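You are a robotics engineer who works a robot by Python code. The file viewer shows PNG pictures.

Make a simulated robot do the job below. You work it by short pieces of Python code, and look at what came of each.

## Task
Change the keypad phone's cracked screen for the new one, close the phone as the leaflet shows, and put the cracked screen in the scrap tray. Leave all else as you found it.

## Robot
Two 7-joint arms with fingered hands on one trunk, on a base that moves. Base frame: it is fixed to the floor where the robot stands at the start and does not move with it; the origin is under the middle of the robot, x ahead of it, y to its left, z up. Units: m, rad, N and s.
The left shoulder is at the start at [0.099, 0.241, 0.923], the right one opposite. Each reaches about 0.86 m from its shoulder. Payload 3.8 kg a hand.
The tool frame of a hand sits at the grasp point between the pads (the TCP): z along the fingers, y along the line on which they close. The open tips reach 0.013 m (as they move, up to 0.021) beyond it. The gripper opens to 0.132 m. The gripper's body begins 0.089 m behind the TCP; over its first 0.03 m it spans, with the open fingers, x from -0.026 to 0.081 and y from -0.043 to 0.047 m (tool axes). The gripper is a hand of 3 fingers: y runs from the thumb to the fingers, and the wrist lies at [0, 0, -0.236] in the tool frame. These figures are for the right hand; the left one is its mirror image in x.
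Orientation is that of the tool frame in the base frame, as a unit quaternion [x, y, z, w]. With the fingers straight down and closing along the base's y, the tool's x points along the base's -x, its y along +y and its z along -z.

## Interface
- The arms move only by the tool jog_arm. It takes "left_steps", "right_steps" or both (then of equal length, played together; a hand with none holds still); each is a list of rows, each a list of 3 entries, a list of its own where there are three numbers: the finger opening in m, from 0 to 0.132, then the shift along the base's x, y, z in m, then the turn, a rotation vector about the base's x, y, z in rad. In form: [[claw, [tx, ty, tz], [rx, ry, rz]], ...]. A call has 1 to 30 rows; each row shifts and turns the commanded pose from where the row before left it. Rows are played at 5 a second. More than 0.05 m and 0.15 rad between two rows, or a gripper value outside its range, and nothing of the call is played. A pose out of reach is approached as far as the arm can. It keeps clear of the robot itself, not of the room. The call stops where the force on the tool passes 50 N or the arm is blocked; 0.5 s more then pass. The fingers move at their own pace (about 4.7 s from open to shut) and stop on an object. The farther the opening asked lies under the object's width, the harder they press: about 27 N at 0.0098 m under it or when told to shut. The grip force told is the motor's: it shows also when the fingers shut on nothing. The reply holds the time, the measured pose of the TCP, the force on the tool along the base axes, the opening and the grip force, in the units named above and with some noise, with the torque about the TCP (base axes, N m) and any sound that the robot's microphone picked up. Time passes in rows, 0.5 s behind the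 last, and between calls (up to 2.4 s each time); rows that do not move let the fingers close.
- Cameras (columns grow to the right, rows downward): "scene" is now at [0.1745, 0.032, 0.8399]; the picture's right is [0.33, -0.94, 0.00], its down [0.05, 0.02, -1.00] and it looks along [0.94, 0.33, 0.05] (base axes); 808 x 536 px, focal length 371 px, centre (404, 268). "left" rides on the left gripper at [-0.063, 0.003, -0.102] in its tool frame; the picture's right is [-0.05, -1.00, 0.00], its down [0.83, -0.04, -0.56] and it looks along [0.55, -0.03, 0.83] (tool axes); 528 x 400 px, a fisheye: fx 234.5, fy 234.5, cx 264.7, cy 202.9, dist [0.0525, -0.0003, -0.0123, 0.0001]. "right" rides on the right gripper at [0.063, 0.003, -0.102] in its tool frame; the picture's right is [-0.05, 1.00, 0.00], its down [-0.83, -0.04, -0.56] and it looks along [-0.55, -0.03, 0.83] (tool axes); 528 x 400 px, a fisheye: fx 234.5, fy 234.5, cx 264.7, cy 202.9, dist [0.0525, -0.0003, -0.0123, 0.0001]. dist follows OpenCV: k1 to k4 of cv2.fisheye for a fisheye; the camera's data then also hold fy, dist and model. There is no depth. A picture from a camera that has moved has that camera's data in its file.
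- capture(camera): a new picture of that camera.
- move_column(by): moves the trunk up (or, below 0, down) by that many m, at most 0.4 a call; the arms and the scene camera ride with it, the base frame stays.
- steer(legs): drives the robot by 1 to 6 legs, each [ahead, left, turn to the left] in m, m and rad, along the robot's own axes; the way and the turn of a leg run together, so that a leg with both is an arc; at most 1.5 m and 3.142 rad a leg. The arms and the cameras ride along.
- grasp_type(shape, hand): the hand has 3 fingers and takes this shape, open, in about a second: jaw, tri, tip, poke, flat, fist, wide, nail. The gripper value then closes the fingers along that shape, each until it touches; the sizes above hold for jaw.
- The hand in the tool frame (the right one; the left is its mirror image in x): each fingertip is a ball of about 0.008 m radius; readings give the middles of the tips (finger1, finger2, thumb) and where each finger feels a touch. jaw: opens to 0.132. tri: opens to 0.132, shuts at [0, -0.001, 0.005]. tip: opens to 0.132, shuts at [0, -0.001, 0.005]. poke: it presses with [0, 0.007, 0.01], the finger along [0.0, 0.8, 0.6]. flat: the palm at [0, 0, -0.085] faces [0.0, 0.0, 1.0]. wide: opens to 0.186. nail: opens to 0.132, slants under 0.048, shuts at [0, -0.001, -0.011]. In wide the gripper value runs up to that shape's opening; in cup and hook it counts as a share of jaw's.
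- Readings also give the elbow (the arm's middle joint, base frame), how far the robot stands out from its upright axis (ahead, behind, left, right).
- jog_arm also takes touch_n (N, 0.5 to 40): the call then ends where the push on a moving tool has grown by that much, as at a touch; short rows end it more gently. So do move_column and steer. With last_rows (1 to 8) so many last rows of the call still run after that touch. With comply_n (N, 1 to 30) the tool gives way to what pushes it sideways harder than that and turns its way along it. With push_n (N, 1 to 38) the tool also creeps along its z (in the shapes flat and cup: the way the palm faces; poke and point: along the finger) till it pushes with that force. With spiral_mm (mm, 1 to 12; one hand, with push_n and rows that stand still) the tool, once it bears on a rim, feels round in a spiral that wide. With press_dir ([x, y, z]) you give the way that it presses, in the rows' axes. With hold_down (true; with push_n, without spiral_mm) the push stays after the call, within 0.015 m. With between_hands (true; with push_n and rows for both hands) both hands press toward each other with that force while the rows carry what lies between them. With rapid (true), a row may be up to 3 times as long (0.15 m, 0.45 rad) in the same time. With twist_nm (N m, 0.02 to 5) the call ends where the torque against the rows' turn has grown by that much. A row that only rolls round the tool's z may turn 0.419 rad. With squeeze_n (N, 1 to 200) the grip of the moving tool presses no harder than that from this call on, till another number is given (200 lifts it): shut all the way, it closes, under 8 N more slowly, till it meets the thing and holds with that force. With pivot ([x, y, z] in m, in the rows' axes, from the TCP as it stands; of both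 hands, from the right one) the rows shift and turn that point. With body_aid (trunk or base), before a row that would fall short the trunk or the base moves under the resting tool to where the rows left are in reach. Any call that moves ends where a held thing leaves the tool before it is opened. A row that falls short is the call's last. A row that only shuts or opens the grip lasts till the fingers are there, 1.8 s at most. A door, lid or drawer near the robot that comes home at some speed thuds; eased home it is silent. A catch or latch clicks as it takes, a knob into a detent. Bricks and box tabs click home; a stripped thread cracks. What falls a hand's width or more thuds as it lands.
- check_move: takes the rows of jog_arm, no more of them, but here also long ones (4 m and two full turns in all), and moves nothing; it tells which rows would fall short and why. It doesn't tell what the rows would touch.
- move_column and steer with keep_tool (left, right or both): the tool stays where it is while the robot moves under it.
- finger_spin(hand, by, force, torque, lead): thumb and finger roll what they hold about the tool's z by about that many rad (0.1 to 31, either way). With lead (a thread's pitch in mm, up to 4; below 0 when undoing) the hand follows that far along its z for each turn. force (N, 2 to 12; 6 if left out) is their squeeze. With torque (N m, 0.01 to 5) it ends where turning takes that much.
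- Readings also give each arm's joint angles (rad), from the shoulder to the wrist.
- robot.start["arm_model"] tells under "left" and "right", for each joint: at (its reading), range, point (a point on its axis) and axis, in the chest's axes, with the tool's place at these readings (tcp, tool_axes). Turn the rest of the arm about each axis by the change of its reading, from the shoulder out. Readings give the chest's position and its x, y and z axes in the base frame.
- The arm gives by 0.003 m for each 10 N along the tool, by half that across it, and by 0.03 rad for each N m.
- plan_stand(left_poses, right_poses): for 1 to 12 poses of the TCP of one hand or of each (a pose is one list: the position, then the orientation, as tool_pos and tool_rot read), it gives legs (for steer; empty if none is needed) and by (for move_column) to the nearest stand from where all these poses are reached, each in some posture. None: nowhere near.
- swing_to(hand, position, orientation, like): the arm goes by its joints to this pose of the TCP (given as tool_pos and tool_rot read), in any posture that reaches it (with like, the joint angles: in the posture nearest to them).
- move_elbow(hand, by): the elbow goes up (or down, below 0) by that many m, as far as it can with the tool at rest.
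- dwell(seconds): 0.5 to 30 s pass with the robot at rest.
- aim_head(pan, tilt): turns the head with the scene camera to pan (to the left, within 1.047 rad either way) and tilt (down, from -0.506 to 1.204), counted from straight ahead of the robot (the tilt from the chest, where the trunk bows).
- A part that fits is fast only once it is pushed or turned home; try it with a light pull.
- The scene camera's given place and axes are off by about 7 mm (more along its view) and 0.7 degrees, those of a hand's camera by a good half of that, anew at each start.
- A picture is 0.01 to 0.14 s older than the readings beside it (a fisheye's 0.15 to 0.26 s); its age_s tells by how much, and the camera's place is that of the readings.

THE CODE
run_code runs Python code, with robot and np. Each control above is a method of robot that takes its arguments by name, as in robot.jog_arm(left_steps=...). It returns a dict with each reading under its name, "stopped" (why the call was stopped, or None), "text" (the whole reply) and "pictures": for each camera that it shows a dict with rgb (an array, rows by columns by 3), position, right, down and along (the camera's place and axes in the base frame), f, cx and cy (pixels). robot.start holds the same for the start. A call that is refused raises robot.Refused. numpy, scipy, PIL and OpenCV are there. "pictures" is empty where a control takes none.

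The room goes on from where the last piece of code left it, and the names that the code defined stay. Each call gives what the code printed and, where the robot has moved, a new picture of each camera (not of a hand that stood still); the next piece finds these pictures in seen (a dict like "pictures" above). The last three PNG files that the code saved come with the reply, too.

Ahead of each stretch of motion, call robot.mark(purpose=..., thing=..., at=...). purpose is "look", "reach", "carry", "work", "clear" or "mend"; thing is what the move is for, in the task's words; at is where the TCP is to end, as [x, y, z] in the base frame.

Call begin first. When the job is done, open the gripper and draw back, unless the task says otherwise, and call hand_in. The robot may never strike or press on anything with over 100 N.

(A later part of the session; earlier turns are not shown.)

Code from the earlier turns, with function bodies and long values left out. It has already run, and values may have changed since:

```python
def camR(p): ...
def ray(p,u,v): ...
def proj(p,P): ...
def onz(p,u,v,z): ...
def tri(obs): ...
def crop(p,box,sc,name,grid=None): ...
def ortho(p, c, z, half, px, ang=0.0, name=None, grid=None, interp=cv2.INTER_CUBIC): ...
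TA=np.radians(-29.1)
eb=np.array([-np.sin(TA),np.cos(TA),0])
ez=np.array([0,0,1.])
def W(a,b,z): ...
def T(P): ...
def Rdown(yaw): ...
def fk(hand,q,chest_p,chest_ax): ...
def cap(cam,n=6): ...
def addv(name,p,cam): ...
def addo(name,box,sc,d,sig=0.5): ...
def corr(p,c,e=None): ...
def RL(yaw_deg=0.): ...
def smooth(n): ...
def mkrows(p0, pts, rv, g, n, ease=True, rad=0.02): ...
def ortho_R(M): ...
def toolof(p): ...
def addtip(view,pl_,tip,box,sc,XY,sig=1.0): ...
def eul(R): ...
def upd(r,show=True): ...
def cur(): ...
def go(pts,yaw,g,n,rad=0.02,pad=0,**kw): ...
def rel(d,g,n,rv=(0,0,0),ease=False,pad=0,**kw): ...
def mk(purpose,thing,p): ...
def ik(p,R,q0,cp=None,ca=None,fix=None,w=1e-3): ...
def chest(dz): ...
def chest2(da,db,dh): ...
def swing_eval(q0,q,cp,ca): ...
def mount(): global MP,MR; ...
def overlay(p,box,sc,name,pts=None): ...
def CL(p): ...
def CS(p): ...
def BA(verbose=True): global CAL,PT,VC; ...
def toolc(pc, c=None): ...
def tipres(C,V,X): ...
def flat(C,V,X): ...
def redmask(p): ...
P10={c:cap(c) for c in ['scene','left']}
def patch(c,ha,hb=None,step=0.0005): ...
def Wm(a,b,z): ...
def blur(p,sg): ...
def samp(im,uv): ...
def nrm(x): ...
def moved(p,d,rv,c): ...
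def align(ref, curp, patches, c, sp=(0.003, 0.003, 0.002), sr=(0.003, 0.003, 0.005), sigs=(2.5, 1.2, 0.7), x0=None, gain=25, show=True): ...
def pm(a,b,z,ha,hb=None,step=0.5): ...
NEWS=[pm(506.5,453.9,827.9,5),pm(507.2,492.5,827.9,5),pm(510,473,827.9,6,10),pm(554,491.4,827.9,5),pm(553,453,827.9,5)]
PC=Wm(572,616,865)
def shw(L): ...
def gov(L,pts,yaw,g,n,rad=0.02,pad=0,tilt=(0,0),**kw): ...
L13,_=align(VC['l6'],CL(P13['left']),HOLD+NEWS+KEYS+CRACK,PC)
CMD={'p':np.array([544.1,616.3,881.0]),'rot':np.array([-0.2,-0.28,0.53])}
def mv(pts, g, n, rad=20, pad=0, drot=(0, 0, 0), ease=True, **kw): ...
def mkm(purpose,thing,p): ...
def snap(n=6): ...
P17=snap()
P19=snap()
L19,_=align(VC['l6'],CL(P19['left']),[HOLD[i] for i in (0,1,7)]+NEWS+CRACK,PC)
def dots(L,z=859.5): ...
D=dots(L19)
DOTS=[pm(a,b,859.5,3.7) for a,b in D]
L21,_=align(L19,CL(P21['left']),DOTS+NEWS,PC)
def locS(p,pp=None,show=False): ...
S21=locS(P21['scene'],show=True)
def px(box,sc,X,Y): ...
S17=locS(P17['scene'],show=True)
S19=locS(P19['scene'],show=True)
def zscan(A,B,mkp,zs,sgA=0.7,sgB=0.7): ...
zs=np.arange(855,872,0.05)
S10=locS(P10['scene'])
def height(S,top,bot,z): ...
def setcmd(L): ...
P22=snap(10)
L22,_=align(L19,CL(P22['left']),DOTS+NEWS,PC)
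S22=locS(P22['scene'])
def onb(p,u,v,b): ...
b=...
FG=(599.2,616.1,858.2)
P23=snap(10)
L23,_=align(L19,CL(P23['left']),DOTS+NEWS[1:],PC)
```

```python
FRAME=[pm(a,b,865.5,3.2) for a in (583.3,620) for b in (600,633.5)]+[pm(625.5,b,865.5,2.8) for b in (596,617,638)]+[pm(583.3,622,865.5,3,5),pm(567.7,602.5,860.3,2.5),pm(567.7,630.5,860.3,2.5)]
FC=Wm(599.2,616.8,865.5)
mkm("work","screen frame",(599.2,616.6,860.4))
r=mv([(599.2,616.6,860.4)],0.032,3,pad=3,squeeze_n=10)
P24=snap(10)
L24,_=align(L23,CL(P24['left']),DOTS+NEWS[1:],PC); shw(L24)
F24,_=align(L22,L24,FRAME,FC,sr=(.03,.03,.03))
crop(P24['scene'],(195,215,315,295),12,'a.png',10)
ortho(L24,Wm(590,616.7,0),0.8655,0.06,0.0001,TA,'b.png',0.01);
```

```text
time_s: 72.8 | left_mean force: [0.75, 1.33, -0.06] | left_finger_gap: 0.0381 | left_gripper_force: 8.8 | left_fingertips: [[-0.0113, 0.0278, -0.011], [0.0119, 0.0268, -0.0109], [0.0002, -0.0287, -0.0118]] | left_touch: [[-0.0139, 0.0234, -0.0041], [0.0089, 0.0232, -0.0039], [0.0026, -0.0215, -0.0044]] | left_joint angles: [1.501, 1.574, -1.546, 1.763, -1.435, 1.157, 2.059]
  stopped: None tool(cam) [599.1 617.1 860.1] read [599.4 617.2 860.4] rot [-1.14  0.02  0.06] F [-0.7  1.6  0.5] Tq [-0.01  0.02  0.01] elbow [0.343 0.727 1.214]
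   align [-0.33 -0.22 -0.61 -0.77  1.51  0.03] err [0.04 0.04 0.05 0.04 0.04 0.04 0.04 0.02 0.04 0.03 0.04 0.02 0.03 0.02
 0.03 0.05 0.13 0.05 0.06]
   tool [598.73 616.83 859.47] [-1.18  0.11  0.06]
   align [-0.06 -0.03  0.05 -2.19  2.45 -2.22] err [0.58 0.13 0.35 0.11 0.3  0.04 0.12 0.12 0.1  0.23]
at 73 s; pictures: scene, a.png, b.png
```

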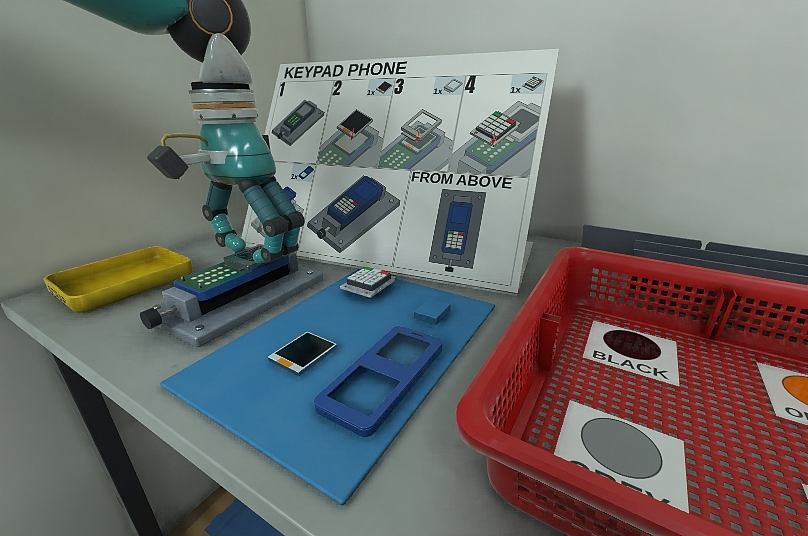

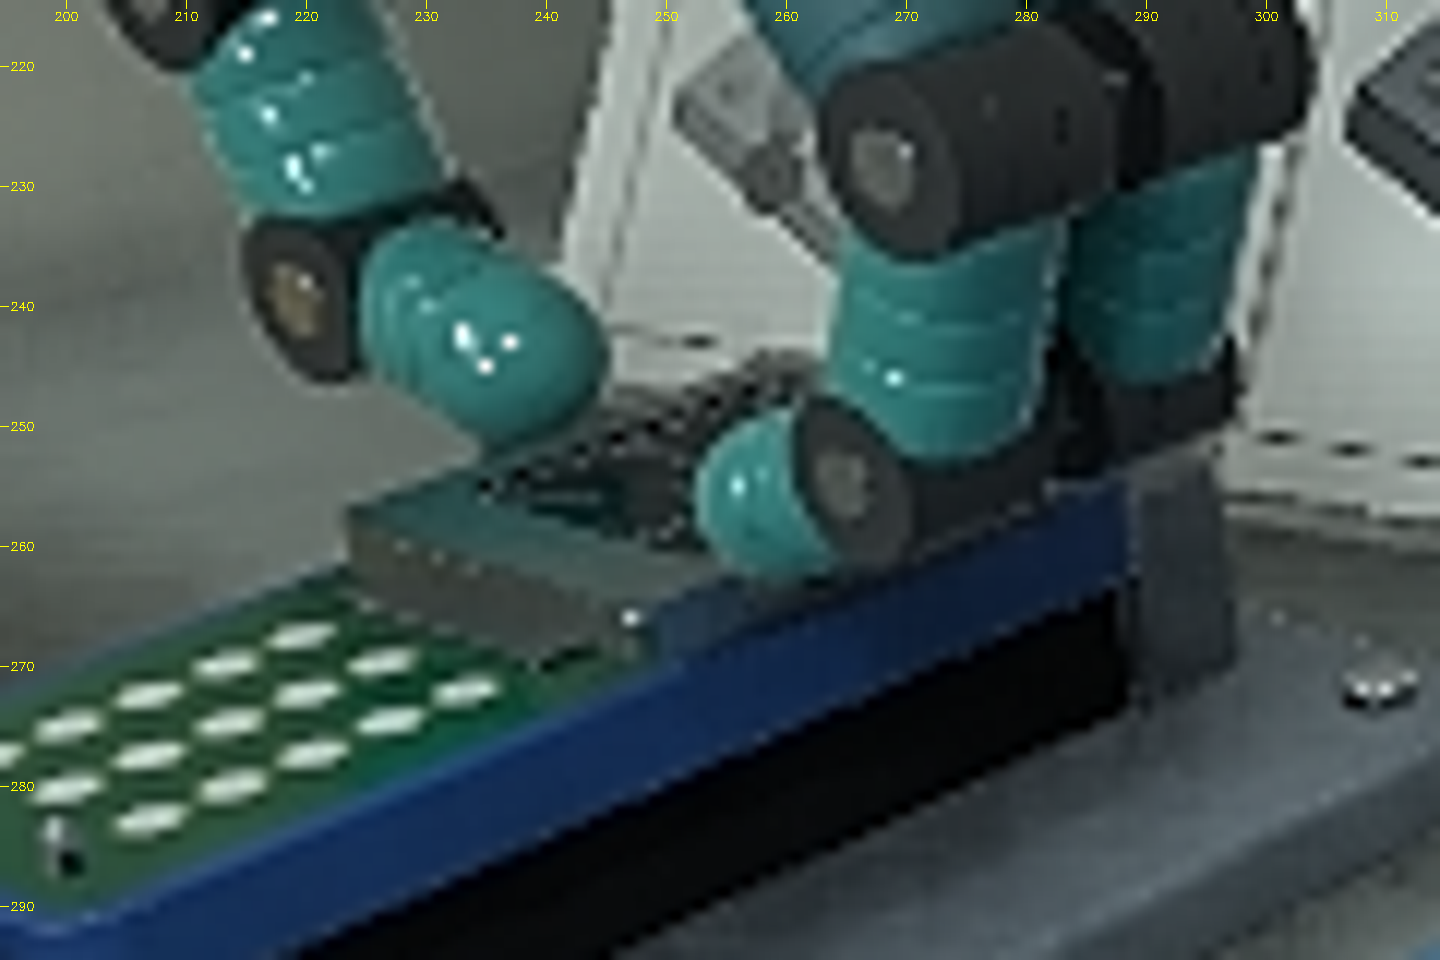

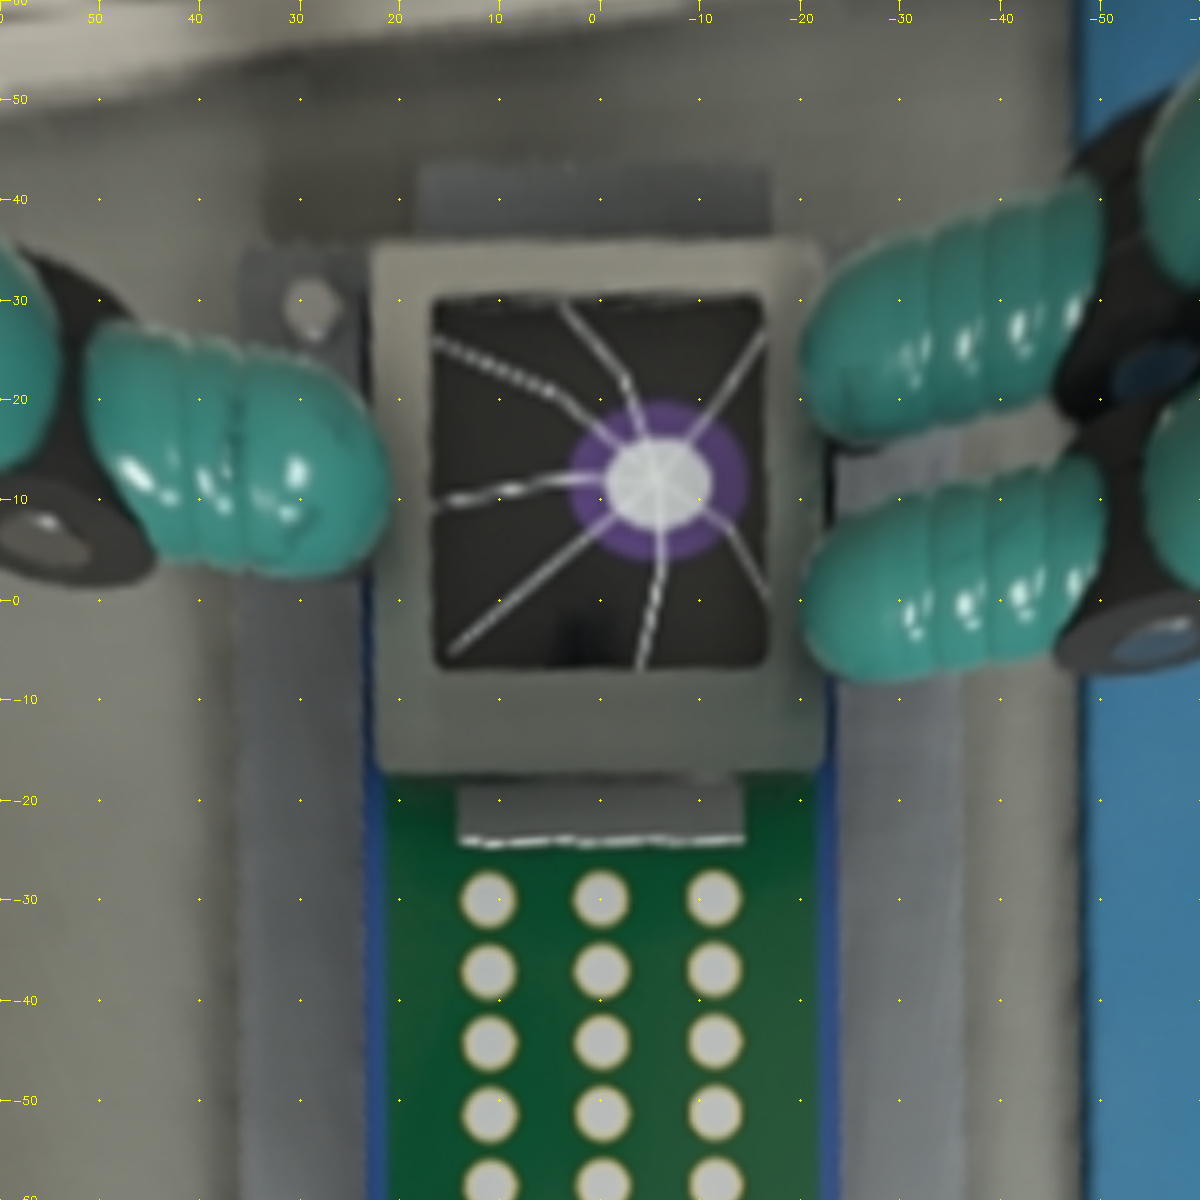

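```python
mkm("work","screen frame",(599.2,617.0,866.5))
r=mv([(599.2,617.0,866.5)],0.030,7,pad=3,squeeze_n=14,ease=False)
P25=snap(10)
L25,_=align(L23,CL(P25['left']),DOTS+NEWS[1:],PC); shw(L25)
F25,_=align(L24,L24|{'rgb':L25['rgb']},FRAME,FC,sr=(.03,.03,.03))
crop(P25['scene'],(195,215,315,295),12,'a.png',10)
ortho(L24|{'rgb':L25['rgb']},Wm(590,616.7,0),0.8655,0.06,0.0001,TA,'b.png',0.01);
```

```text
time_s: 75.0 | left_mean force: [-0.4, 0.19, -0.12] | left_finger_gap: 0.0373 | left_gripper_force: 13.8 | left_fingertips: [[-0.0119, 0.027, -0.0097], [0.0119, 0.0268, -0.0109], [0.0002, -0.0287, -0.0118]] | left_touch: [[-0.0135, 0.0235, -0.0024], [0.0102, 0.0228, -0.0031], [0.002, -0.0216, -0.0042]] | left_joint angles: [1.511, 1.58, -1.539, 1.768, -1.429, 1.173, 2.061] | heard: pop
  stopped: None tool(cam) [600.5 615.9 867. ] read [599.3 615.2 866.8] rot [-0.93  0.11 -0.05] F [-0.1 -0.7  0.6] Tq [ 0.03 -0.01  0.02] elbow [0.342 0.729 1.215]
   align [-1.15  0.2  -0.73 -2.12 -0.3   1.41] err [0.07 0.06 0.07 0.04 0.04 0.05 0.04 0.05 0.04 0.04 0.03 0.04 0.04 0.04
 0.04 0.04 0.22 0.14 0.09]
   tool [599.36 616.14 866.32] [-1.05  0.09  0.03]
   align [ 0.    0.41  0.37 -4.53  6.18  3.36] err [0.21 0.43 0.18 0.16 0.16 0.13 0.32 0.15 0.19 0.28]
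at 75 s; pictures: scene, left, a.png, b.png
```

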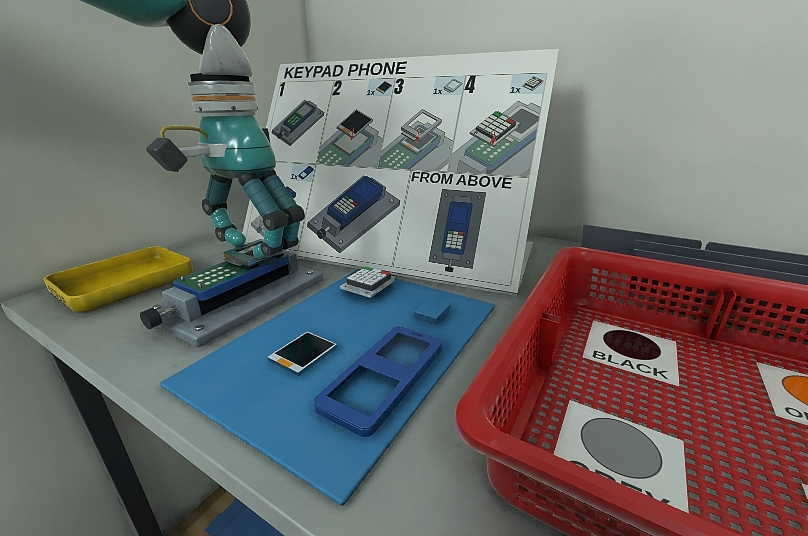

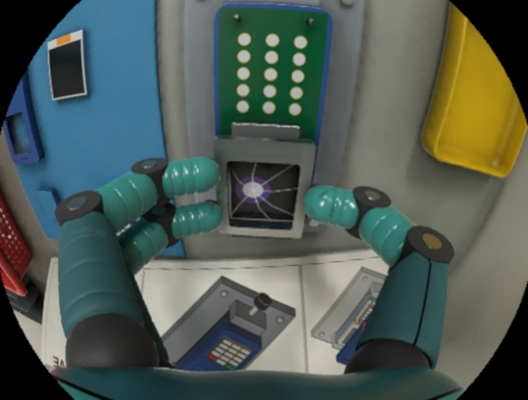

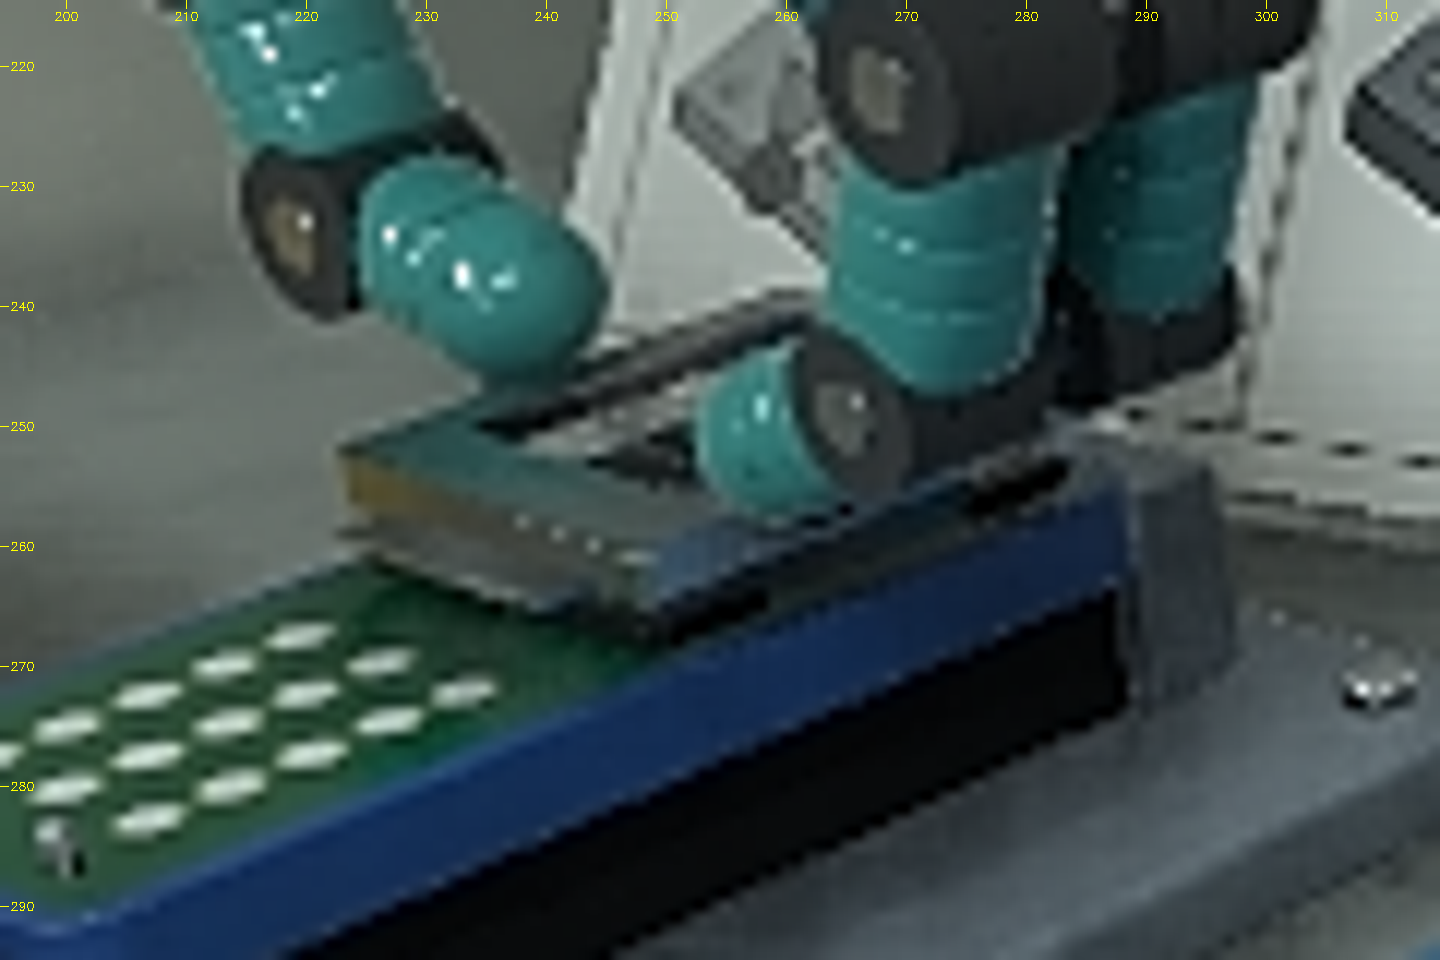

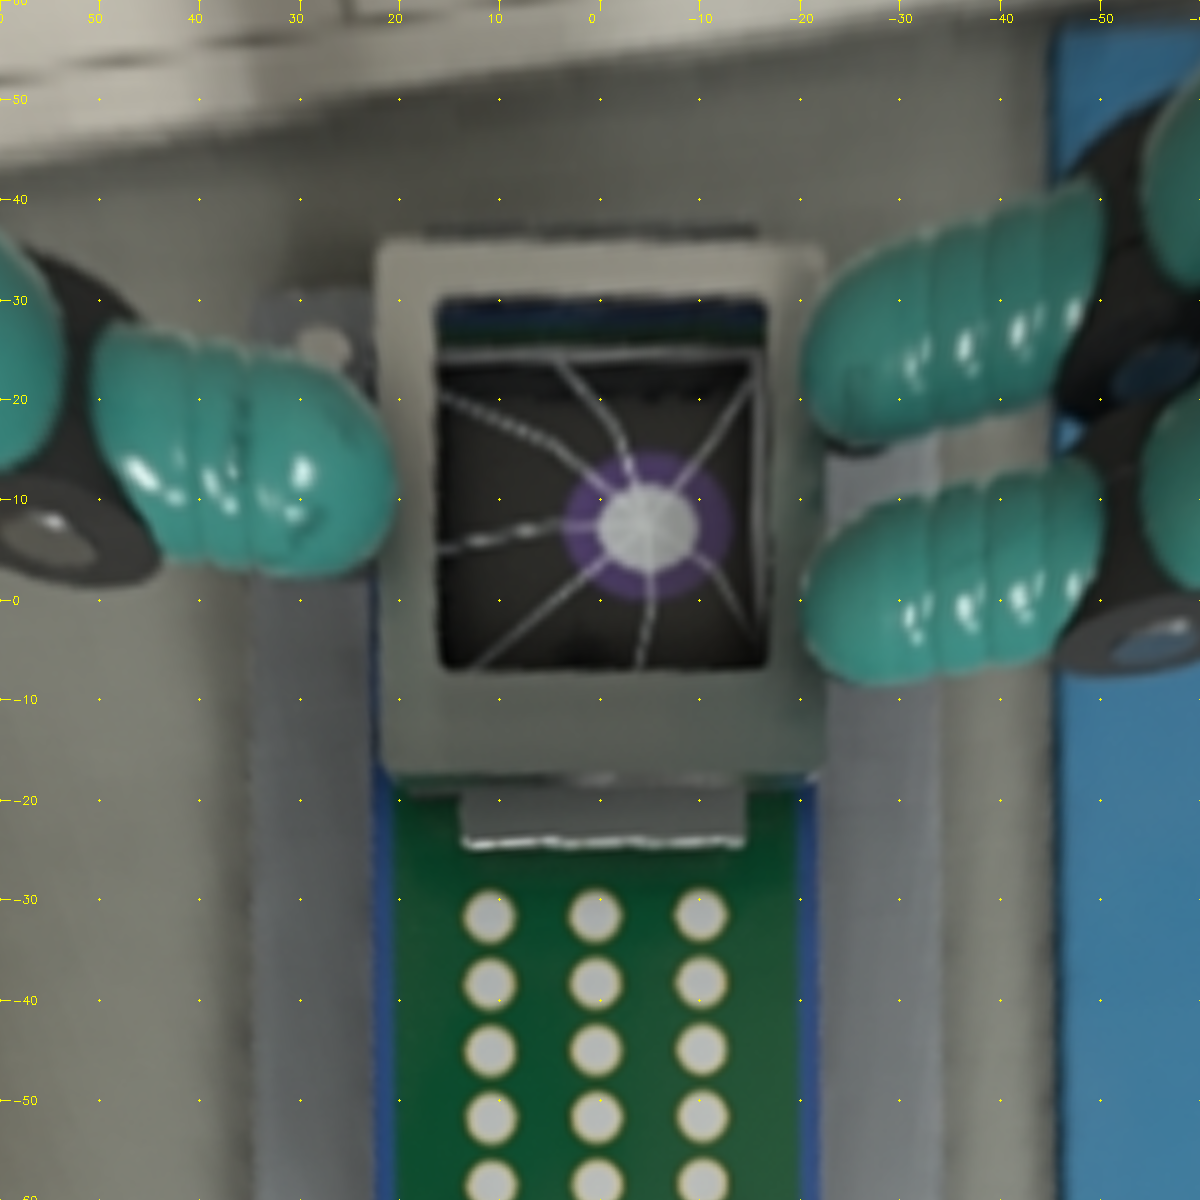

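```python
setcmd(L25); CMD['p']+=[0,0.2,0.2]
FM=(596,497,824.3)
mkm("carry","screen frame",FM)
r=mv([(599.3,616.3,882),(596,497,878),(596,497,826)],0.030,16,rad=24,pad=2)
P26=snap(10)
MAT=[pm(a,546.3,823.8,8,4) for a in (530,560)]
L26,_=align(VC['l6'],CL(P26['left']),NEWS+MAT,Wm(*FM)); shw(L26)
F26,_=align(L24|{'rgb':L25['rgb']},L24|{'rgb':L26['rgb']},FRAME,FC,sr=(.03,.03,.03))
crop(P26['scene'],(195,215,315,295),12,'a.png',10)
crop(P26['scene'],(280,260,400,350),12,'b.png',10)
crop(P26['left'],(420,90,528,270),8,'c.png',10)
```

```text
time_s: 78.7 | left_mean force: [-0.07, 0.19, -0.27] | left_finger_gap: 0.0373 | left_gripper_force: 13.5 | left_fingertips: [[-0.0119, 0.027, -0.0097], [0.0119, 0.0268, -0.0109], [0.0002, -0.0287, -0.0118]] | left_touch: [[-0.0134, 0.0231, -0.0027], [0.0103, 0.0235, -0.0032], [0.0013, -0.0213, -0.0043]] | left_joint angles: [1.518, 1.347, -1.566, 1.894, -1.587, 1.138, 2.449]
  stopped: None tool(cam) [596.3 495.2 826.7] read [597.1 496.8 827.2] rot [-1.34  0.37  0.03] F [ 0.2 -0.3 -0.3] Tq [ 0.01  0.   -0.04] elbow [0.404 0.692 1.188]
   align [-1.35  2.53  0.9   8.45 -1.82  2.5 ] err [0.93 0.87 0.81 0.59 0.52 0.68 0.73]
   tool [594.92 497.68 827.63] [-0.85  0.26  0.17]
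   align [ 0.12 -0.01 -0.21 -1.26  1.34 -2.12] err [0.16 0.34 0.17 0.13 0.33 0.27 0.39 0.56 0.88 0.92]
at 79 s; pictures: scene, left, a.png, b.png, c.png
```

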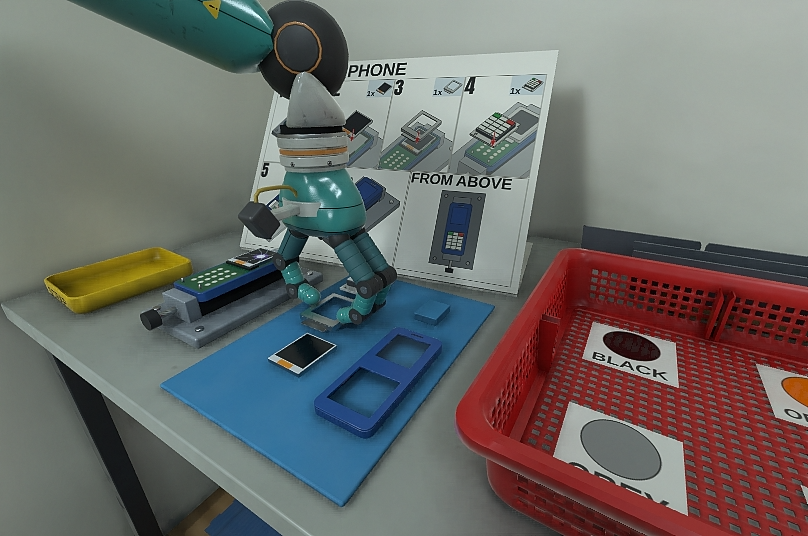

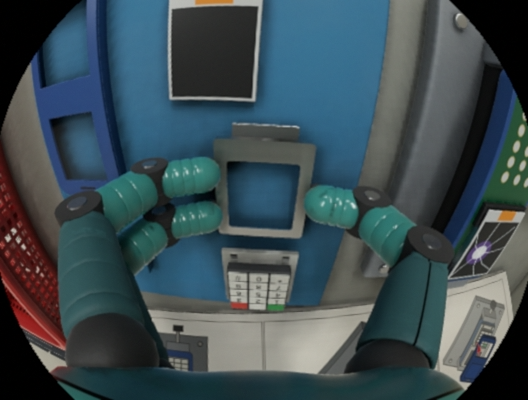

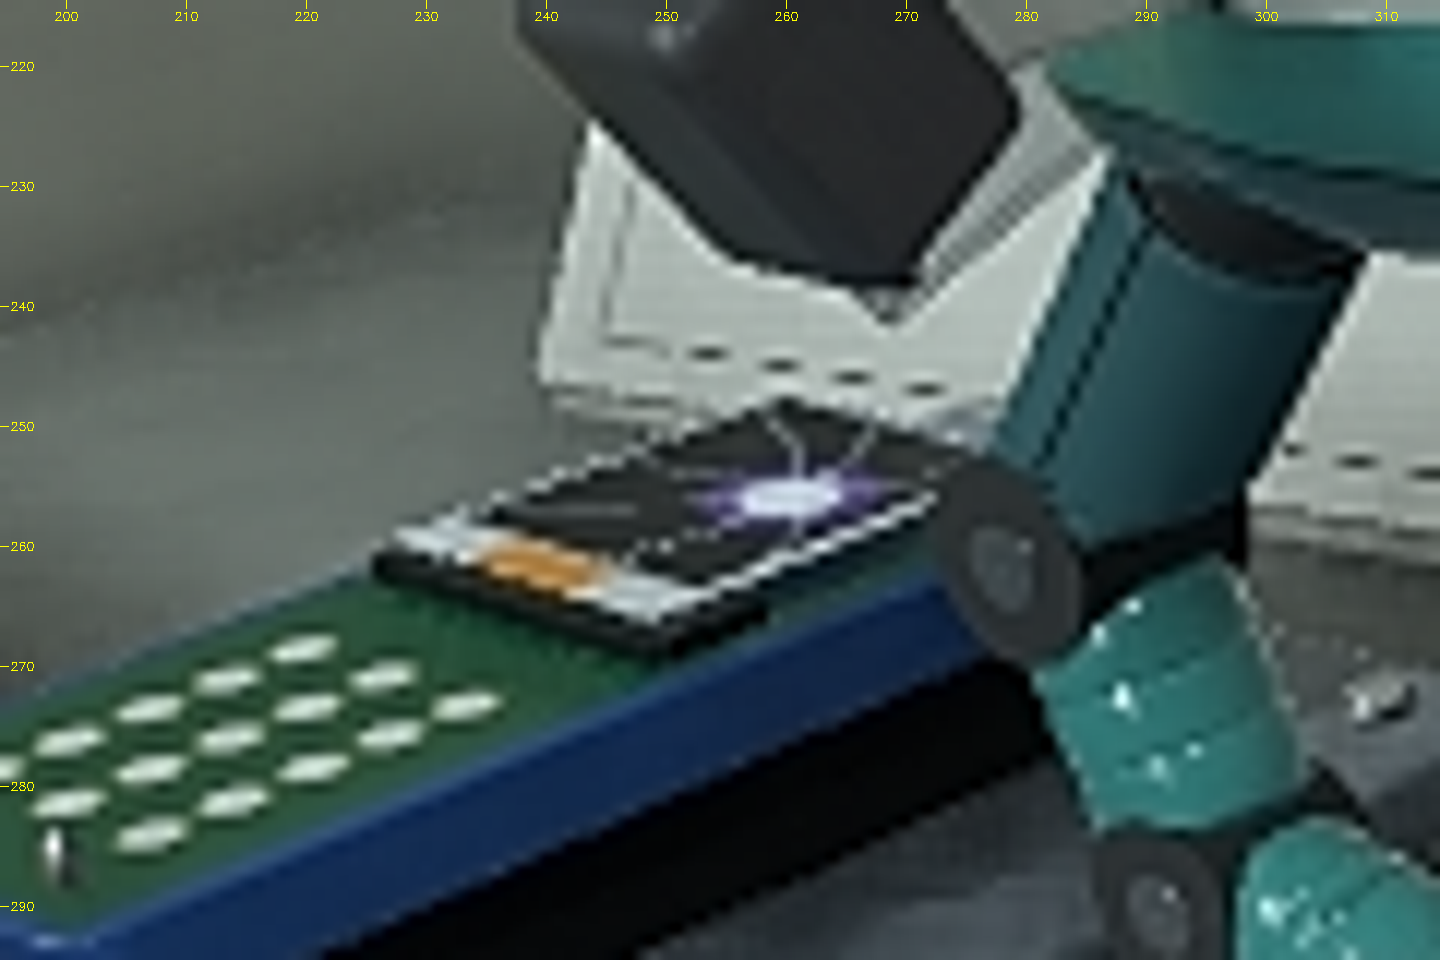

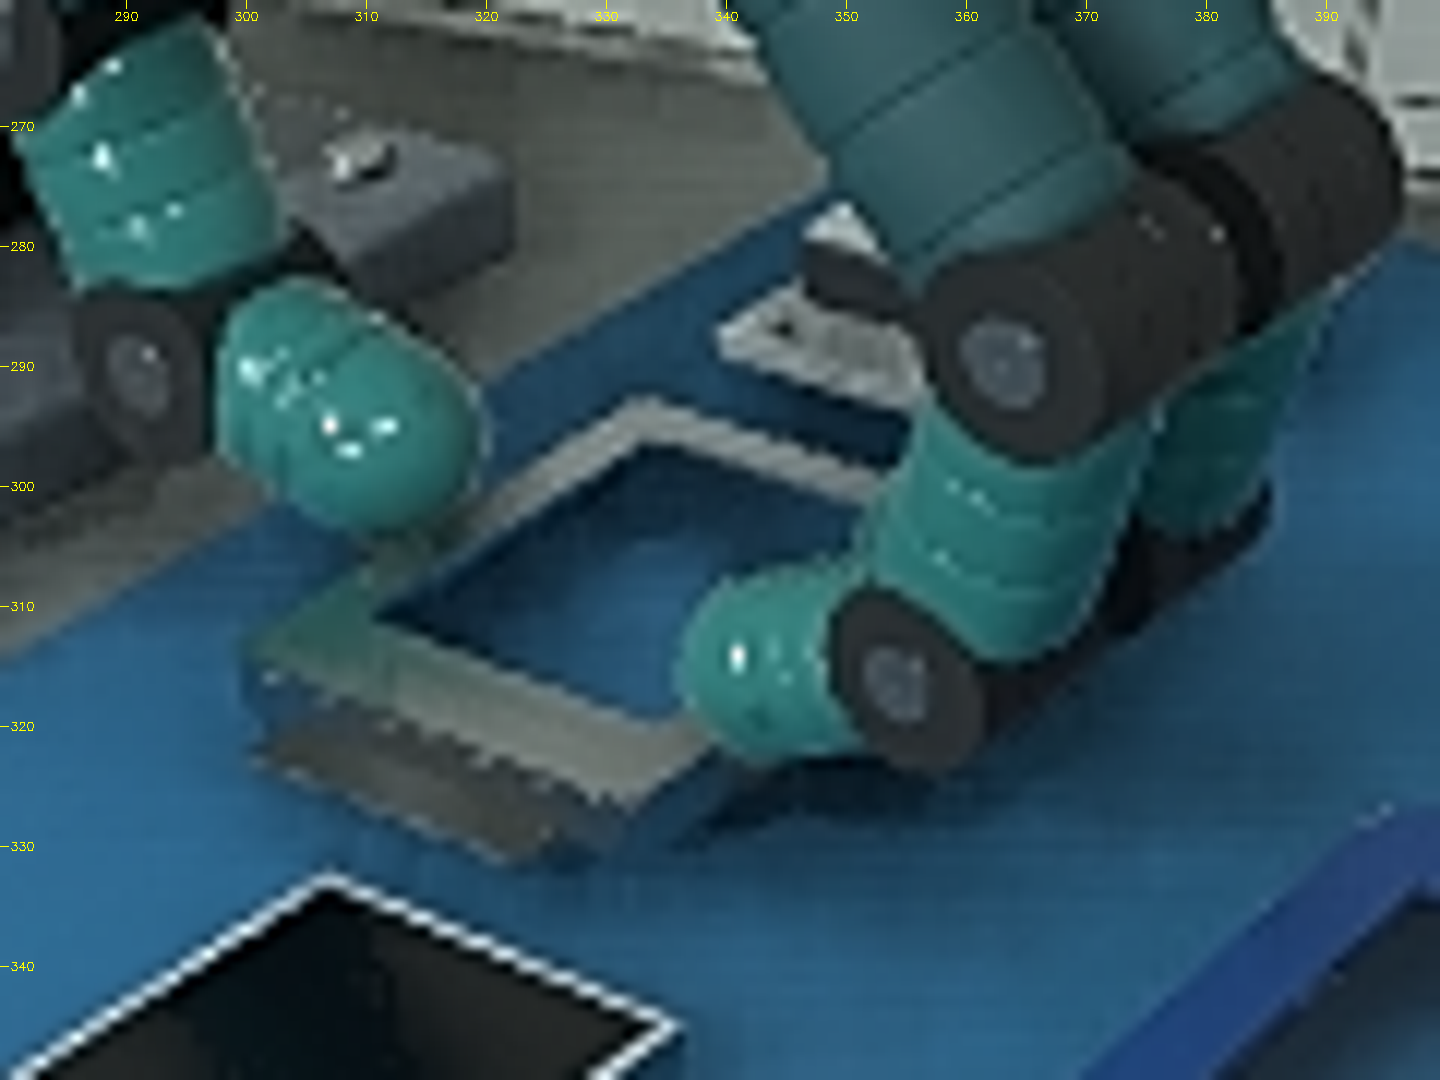

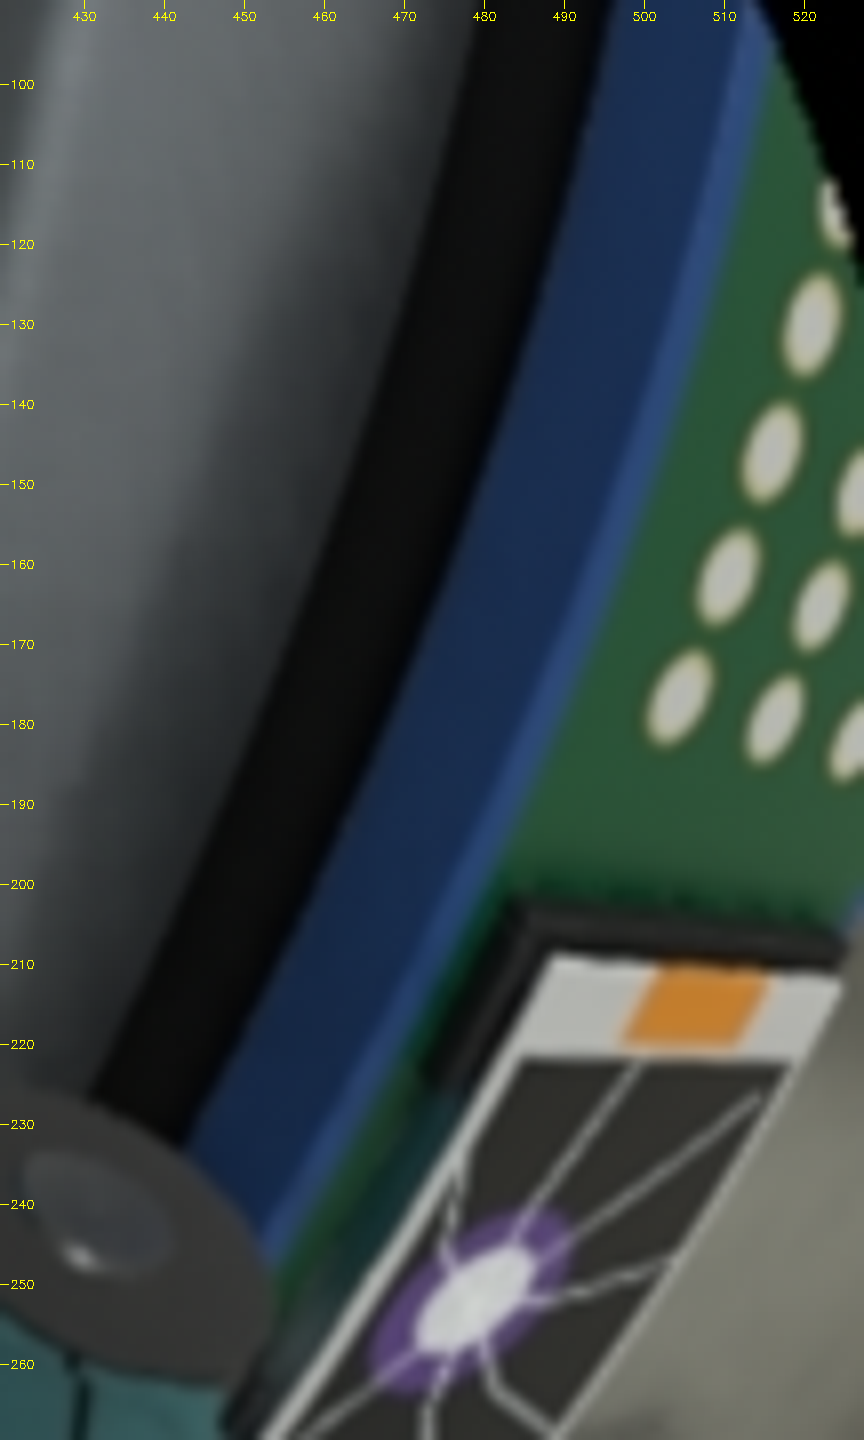

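```python
r=mv([(596,497,824.0)],0.030,3,pad=3)
P27=snap(10)
F27,_=align(L24|{'rgb':L26['rgb']},L24|{'rgb':P27['left']['rgb']},FRAME,FC,sr=(.03,.03,.03))
overlay(CL(P27['left']),(0,0,528,400),3,'a.png',PT|{i:Wm(*d,859.6) for i,d in enumerate(D)})
```

```text
time_s: 80.0 | left_mean force: [-0.08, -0.13, 0.78] | left_finger_gap: 0.0373 | left_gripper_force: 14.3 | left_fingertips: [[-0.0119, 0.027, -0.0097], [0.0119, 0.0268, -0.0109], [0.0002, -0.0287, -0.0118]] | left_touch: [[-0.0132, 0.0228, -0.0032], [0.0102, 0.0234, -0.0029], [0.0031, -0.0222, -0.0044]] | left_joint angles: [1.55, 1.349, -1.602, 1.897, -1.58, 1.119, 2.45]
  stopped: None tool(cam) [596.5 495.4 825.1] read [596.5 496.5 825.5] rot [-1.31  0.19  0.07] F [ 1.3 -0.3  1.1] Tq [-0.03 -0.01  0.01] elbow [0.402 0.691 1.187]
   align [ 0.04  0.02 -0.01 -2.01  0.09 -0.77] err [0.1  0.03 0.03 0.04 0.07 0.06 0.06 0.13 0.18 0.18]
at 80 s; pictures: scene, a.png
```

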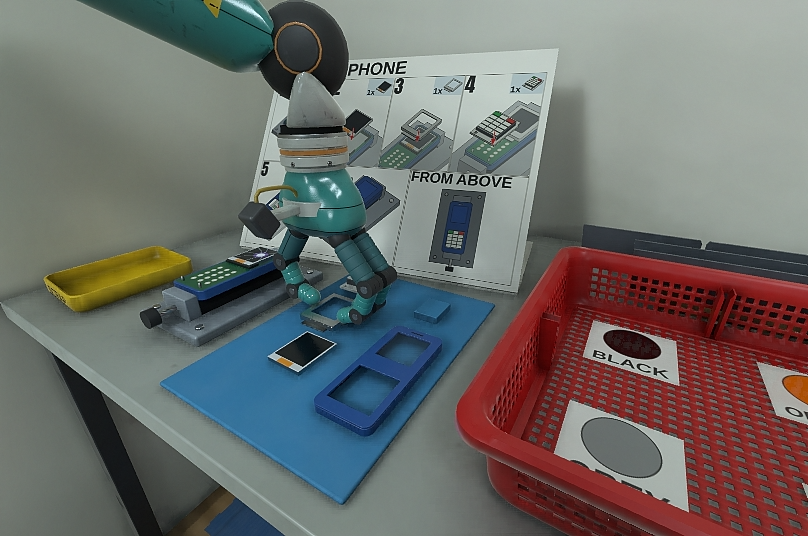

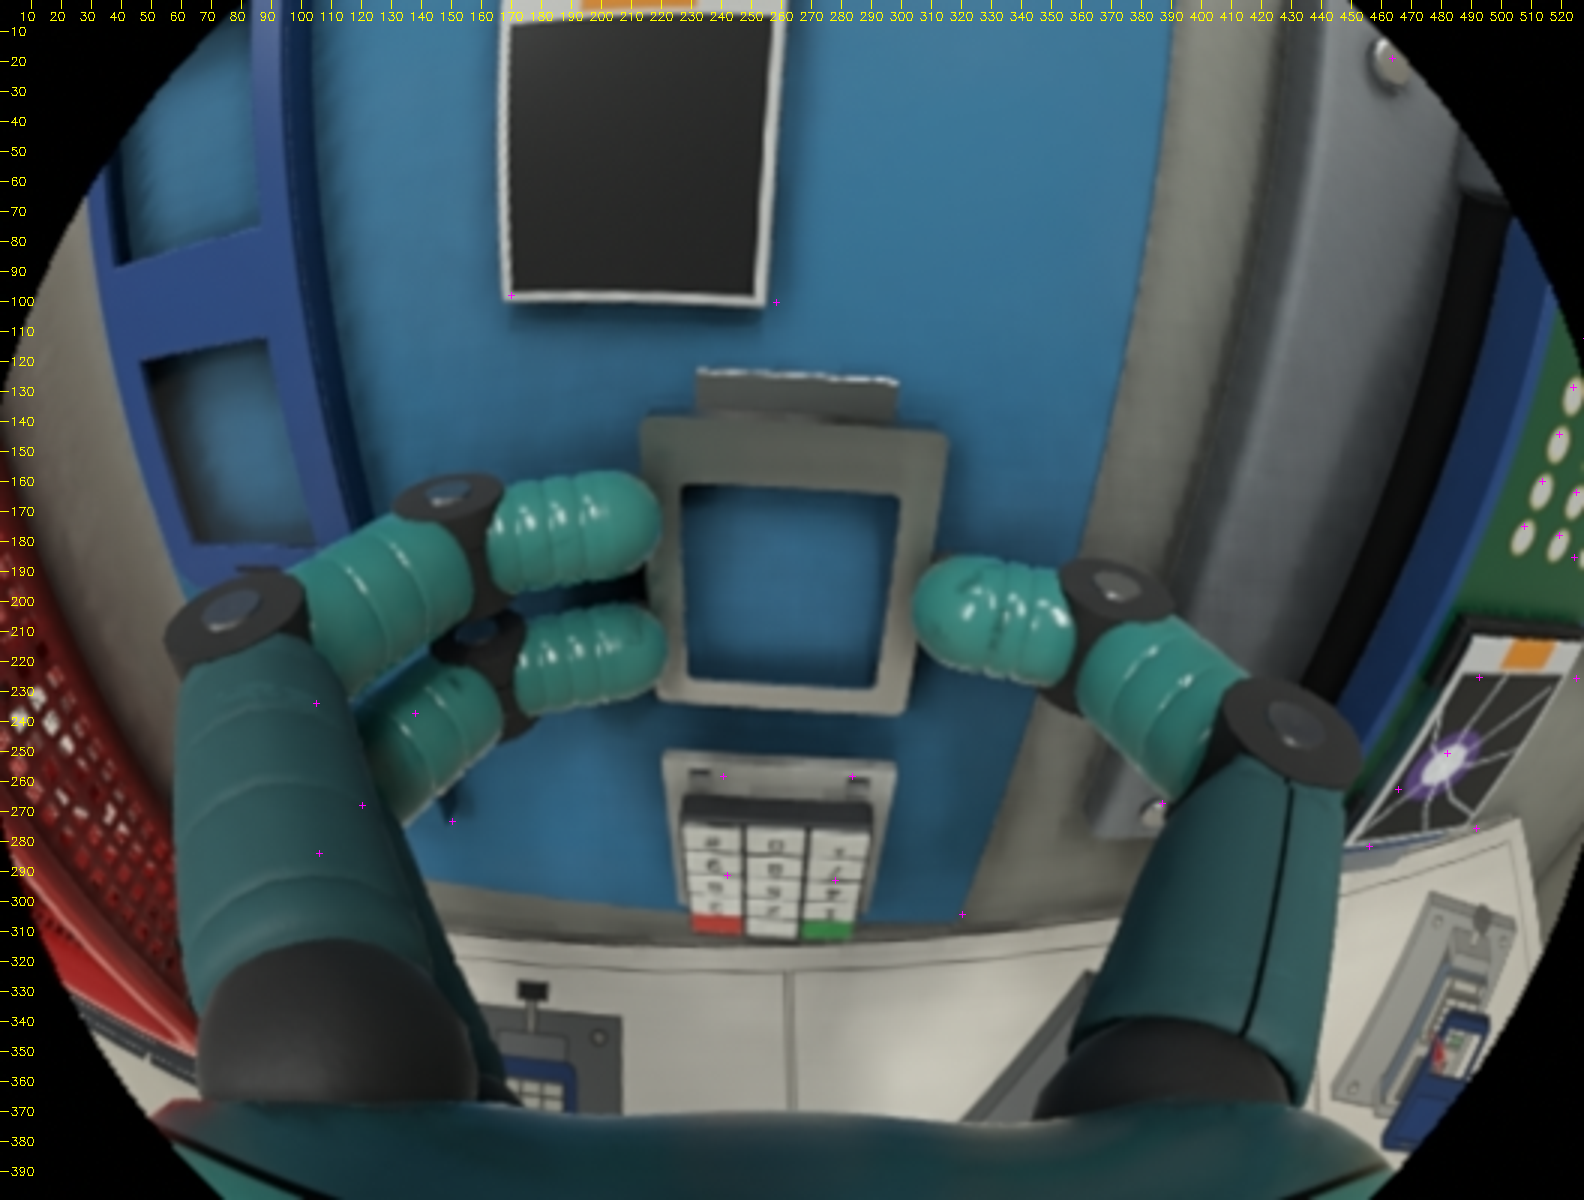

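```python
mkm("clear","screen frame",(596,497,824))
r=mv([(596,497,824.0)],0.048,1,pad=1)
P28=snap(10)
F28,_=align(L24|{'rgb':P27['left']['rgb']},L24|{'rgb':P28['left']['rgb']},FRAME,FC,sr=(.03,.03,.03))
mkm("reach","cracked screen",(599.3,616.4,866))
r=mv([(596,497,880),(599.3,616.4,884),(599.3,616.4,866)],0.048,15,rad=24,pad=2)
P29=snap(10)
L29,_=align(L23,CL(P29['left']),DOTS+NEWS[1:],PC); shw(L29)
crop(P29['scene'],(195,215,315,295),12,'a.png',10)
ortho(L29,Wm(595,616.7,0),0.8637,0.042,0.00007,TA,'b.png',0.005);
```

```text
time_s: 81.2 | left_mean force: [-0.03, 0.11, 0.43] | left_finger_gap: 0.0492 | left_gripper_force: 0.0 | left_fingertips: [[-0.013, 0.0332, -0.0095], [0.0115, 0.032, -0.011], [0.0002, -0.0323, -0.012]] | left_joint angles: [1.548, 1.349, -1.602, 1.897, -1.58, 1.119, 2.45]
  stopped: None tool(cam) [596.5 495.5 824.8] read [596.4 496.5 825.1] rot [-1.28  0.2   0.06] F [-0.2 -0.7 -0.6] Tq [ 0.    0.04 -0.05] elbow [0.402 0.691 1.187]
   align [-0.2  -0.05  0.08 10.35  0.36  1.62] err [0.36 0.1  0.34 0.04 0.2  0.06 0.06 0.1  0.26 0.32]
time_s: 84.7 | left_mean force: [-0.11, -0.36, 0.07] | left_finger_gap: 0.0492 | left_gripper_force: 0.2 | left_fingertips: [[-0.013, 0.0332, -0.0095], [0.0115, 0.032, -0.011], [0.0002, -0.0323, -0.012]] | left_joint angles: [1.506, 1.58, -1.534, 1.763, -1.424, 1.176, 2.054]
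  stopped: None tool(cam) [599.5 617.1 865.4] read [600.6 617.  867.4] rot [-1.37  0.35  0.04] F [-0.1 -0.9  0.8] Tq [ 0.02 -0.05  0.01] elbow [0.342 0.726 1.212]
   align [-0.66 -0.36  0.09  0.71  1.    0.52] err [0.05 0.05 0.05 0.03 0.04 0.04 0.04 0.04 0.04 0.03 0.03 0.04 0.05 0.03
 0.03 0.04 0.22 0.13 0.1 ]
   tool [598.84 616.73 865.43] [-1.33  0.41  0.07]
at 85 s; pictures: scene, left, a.png, b.png
```

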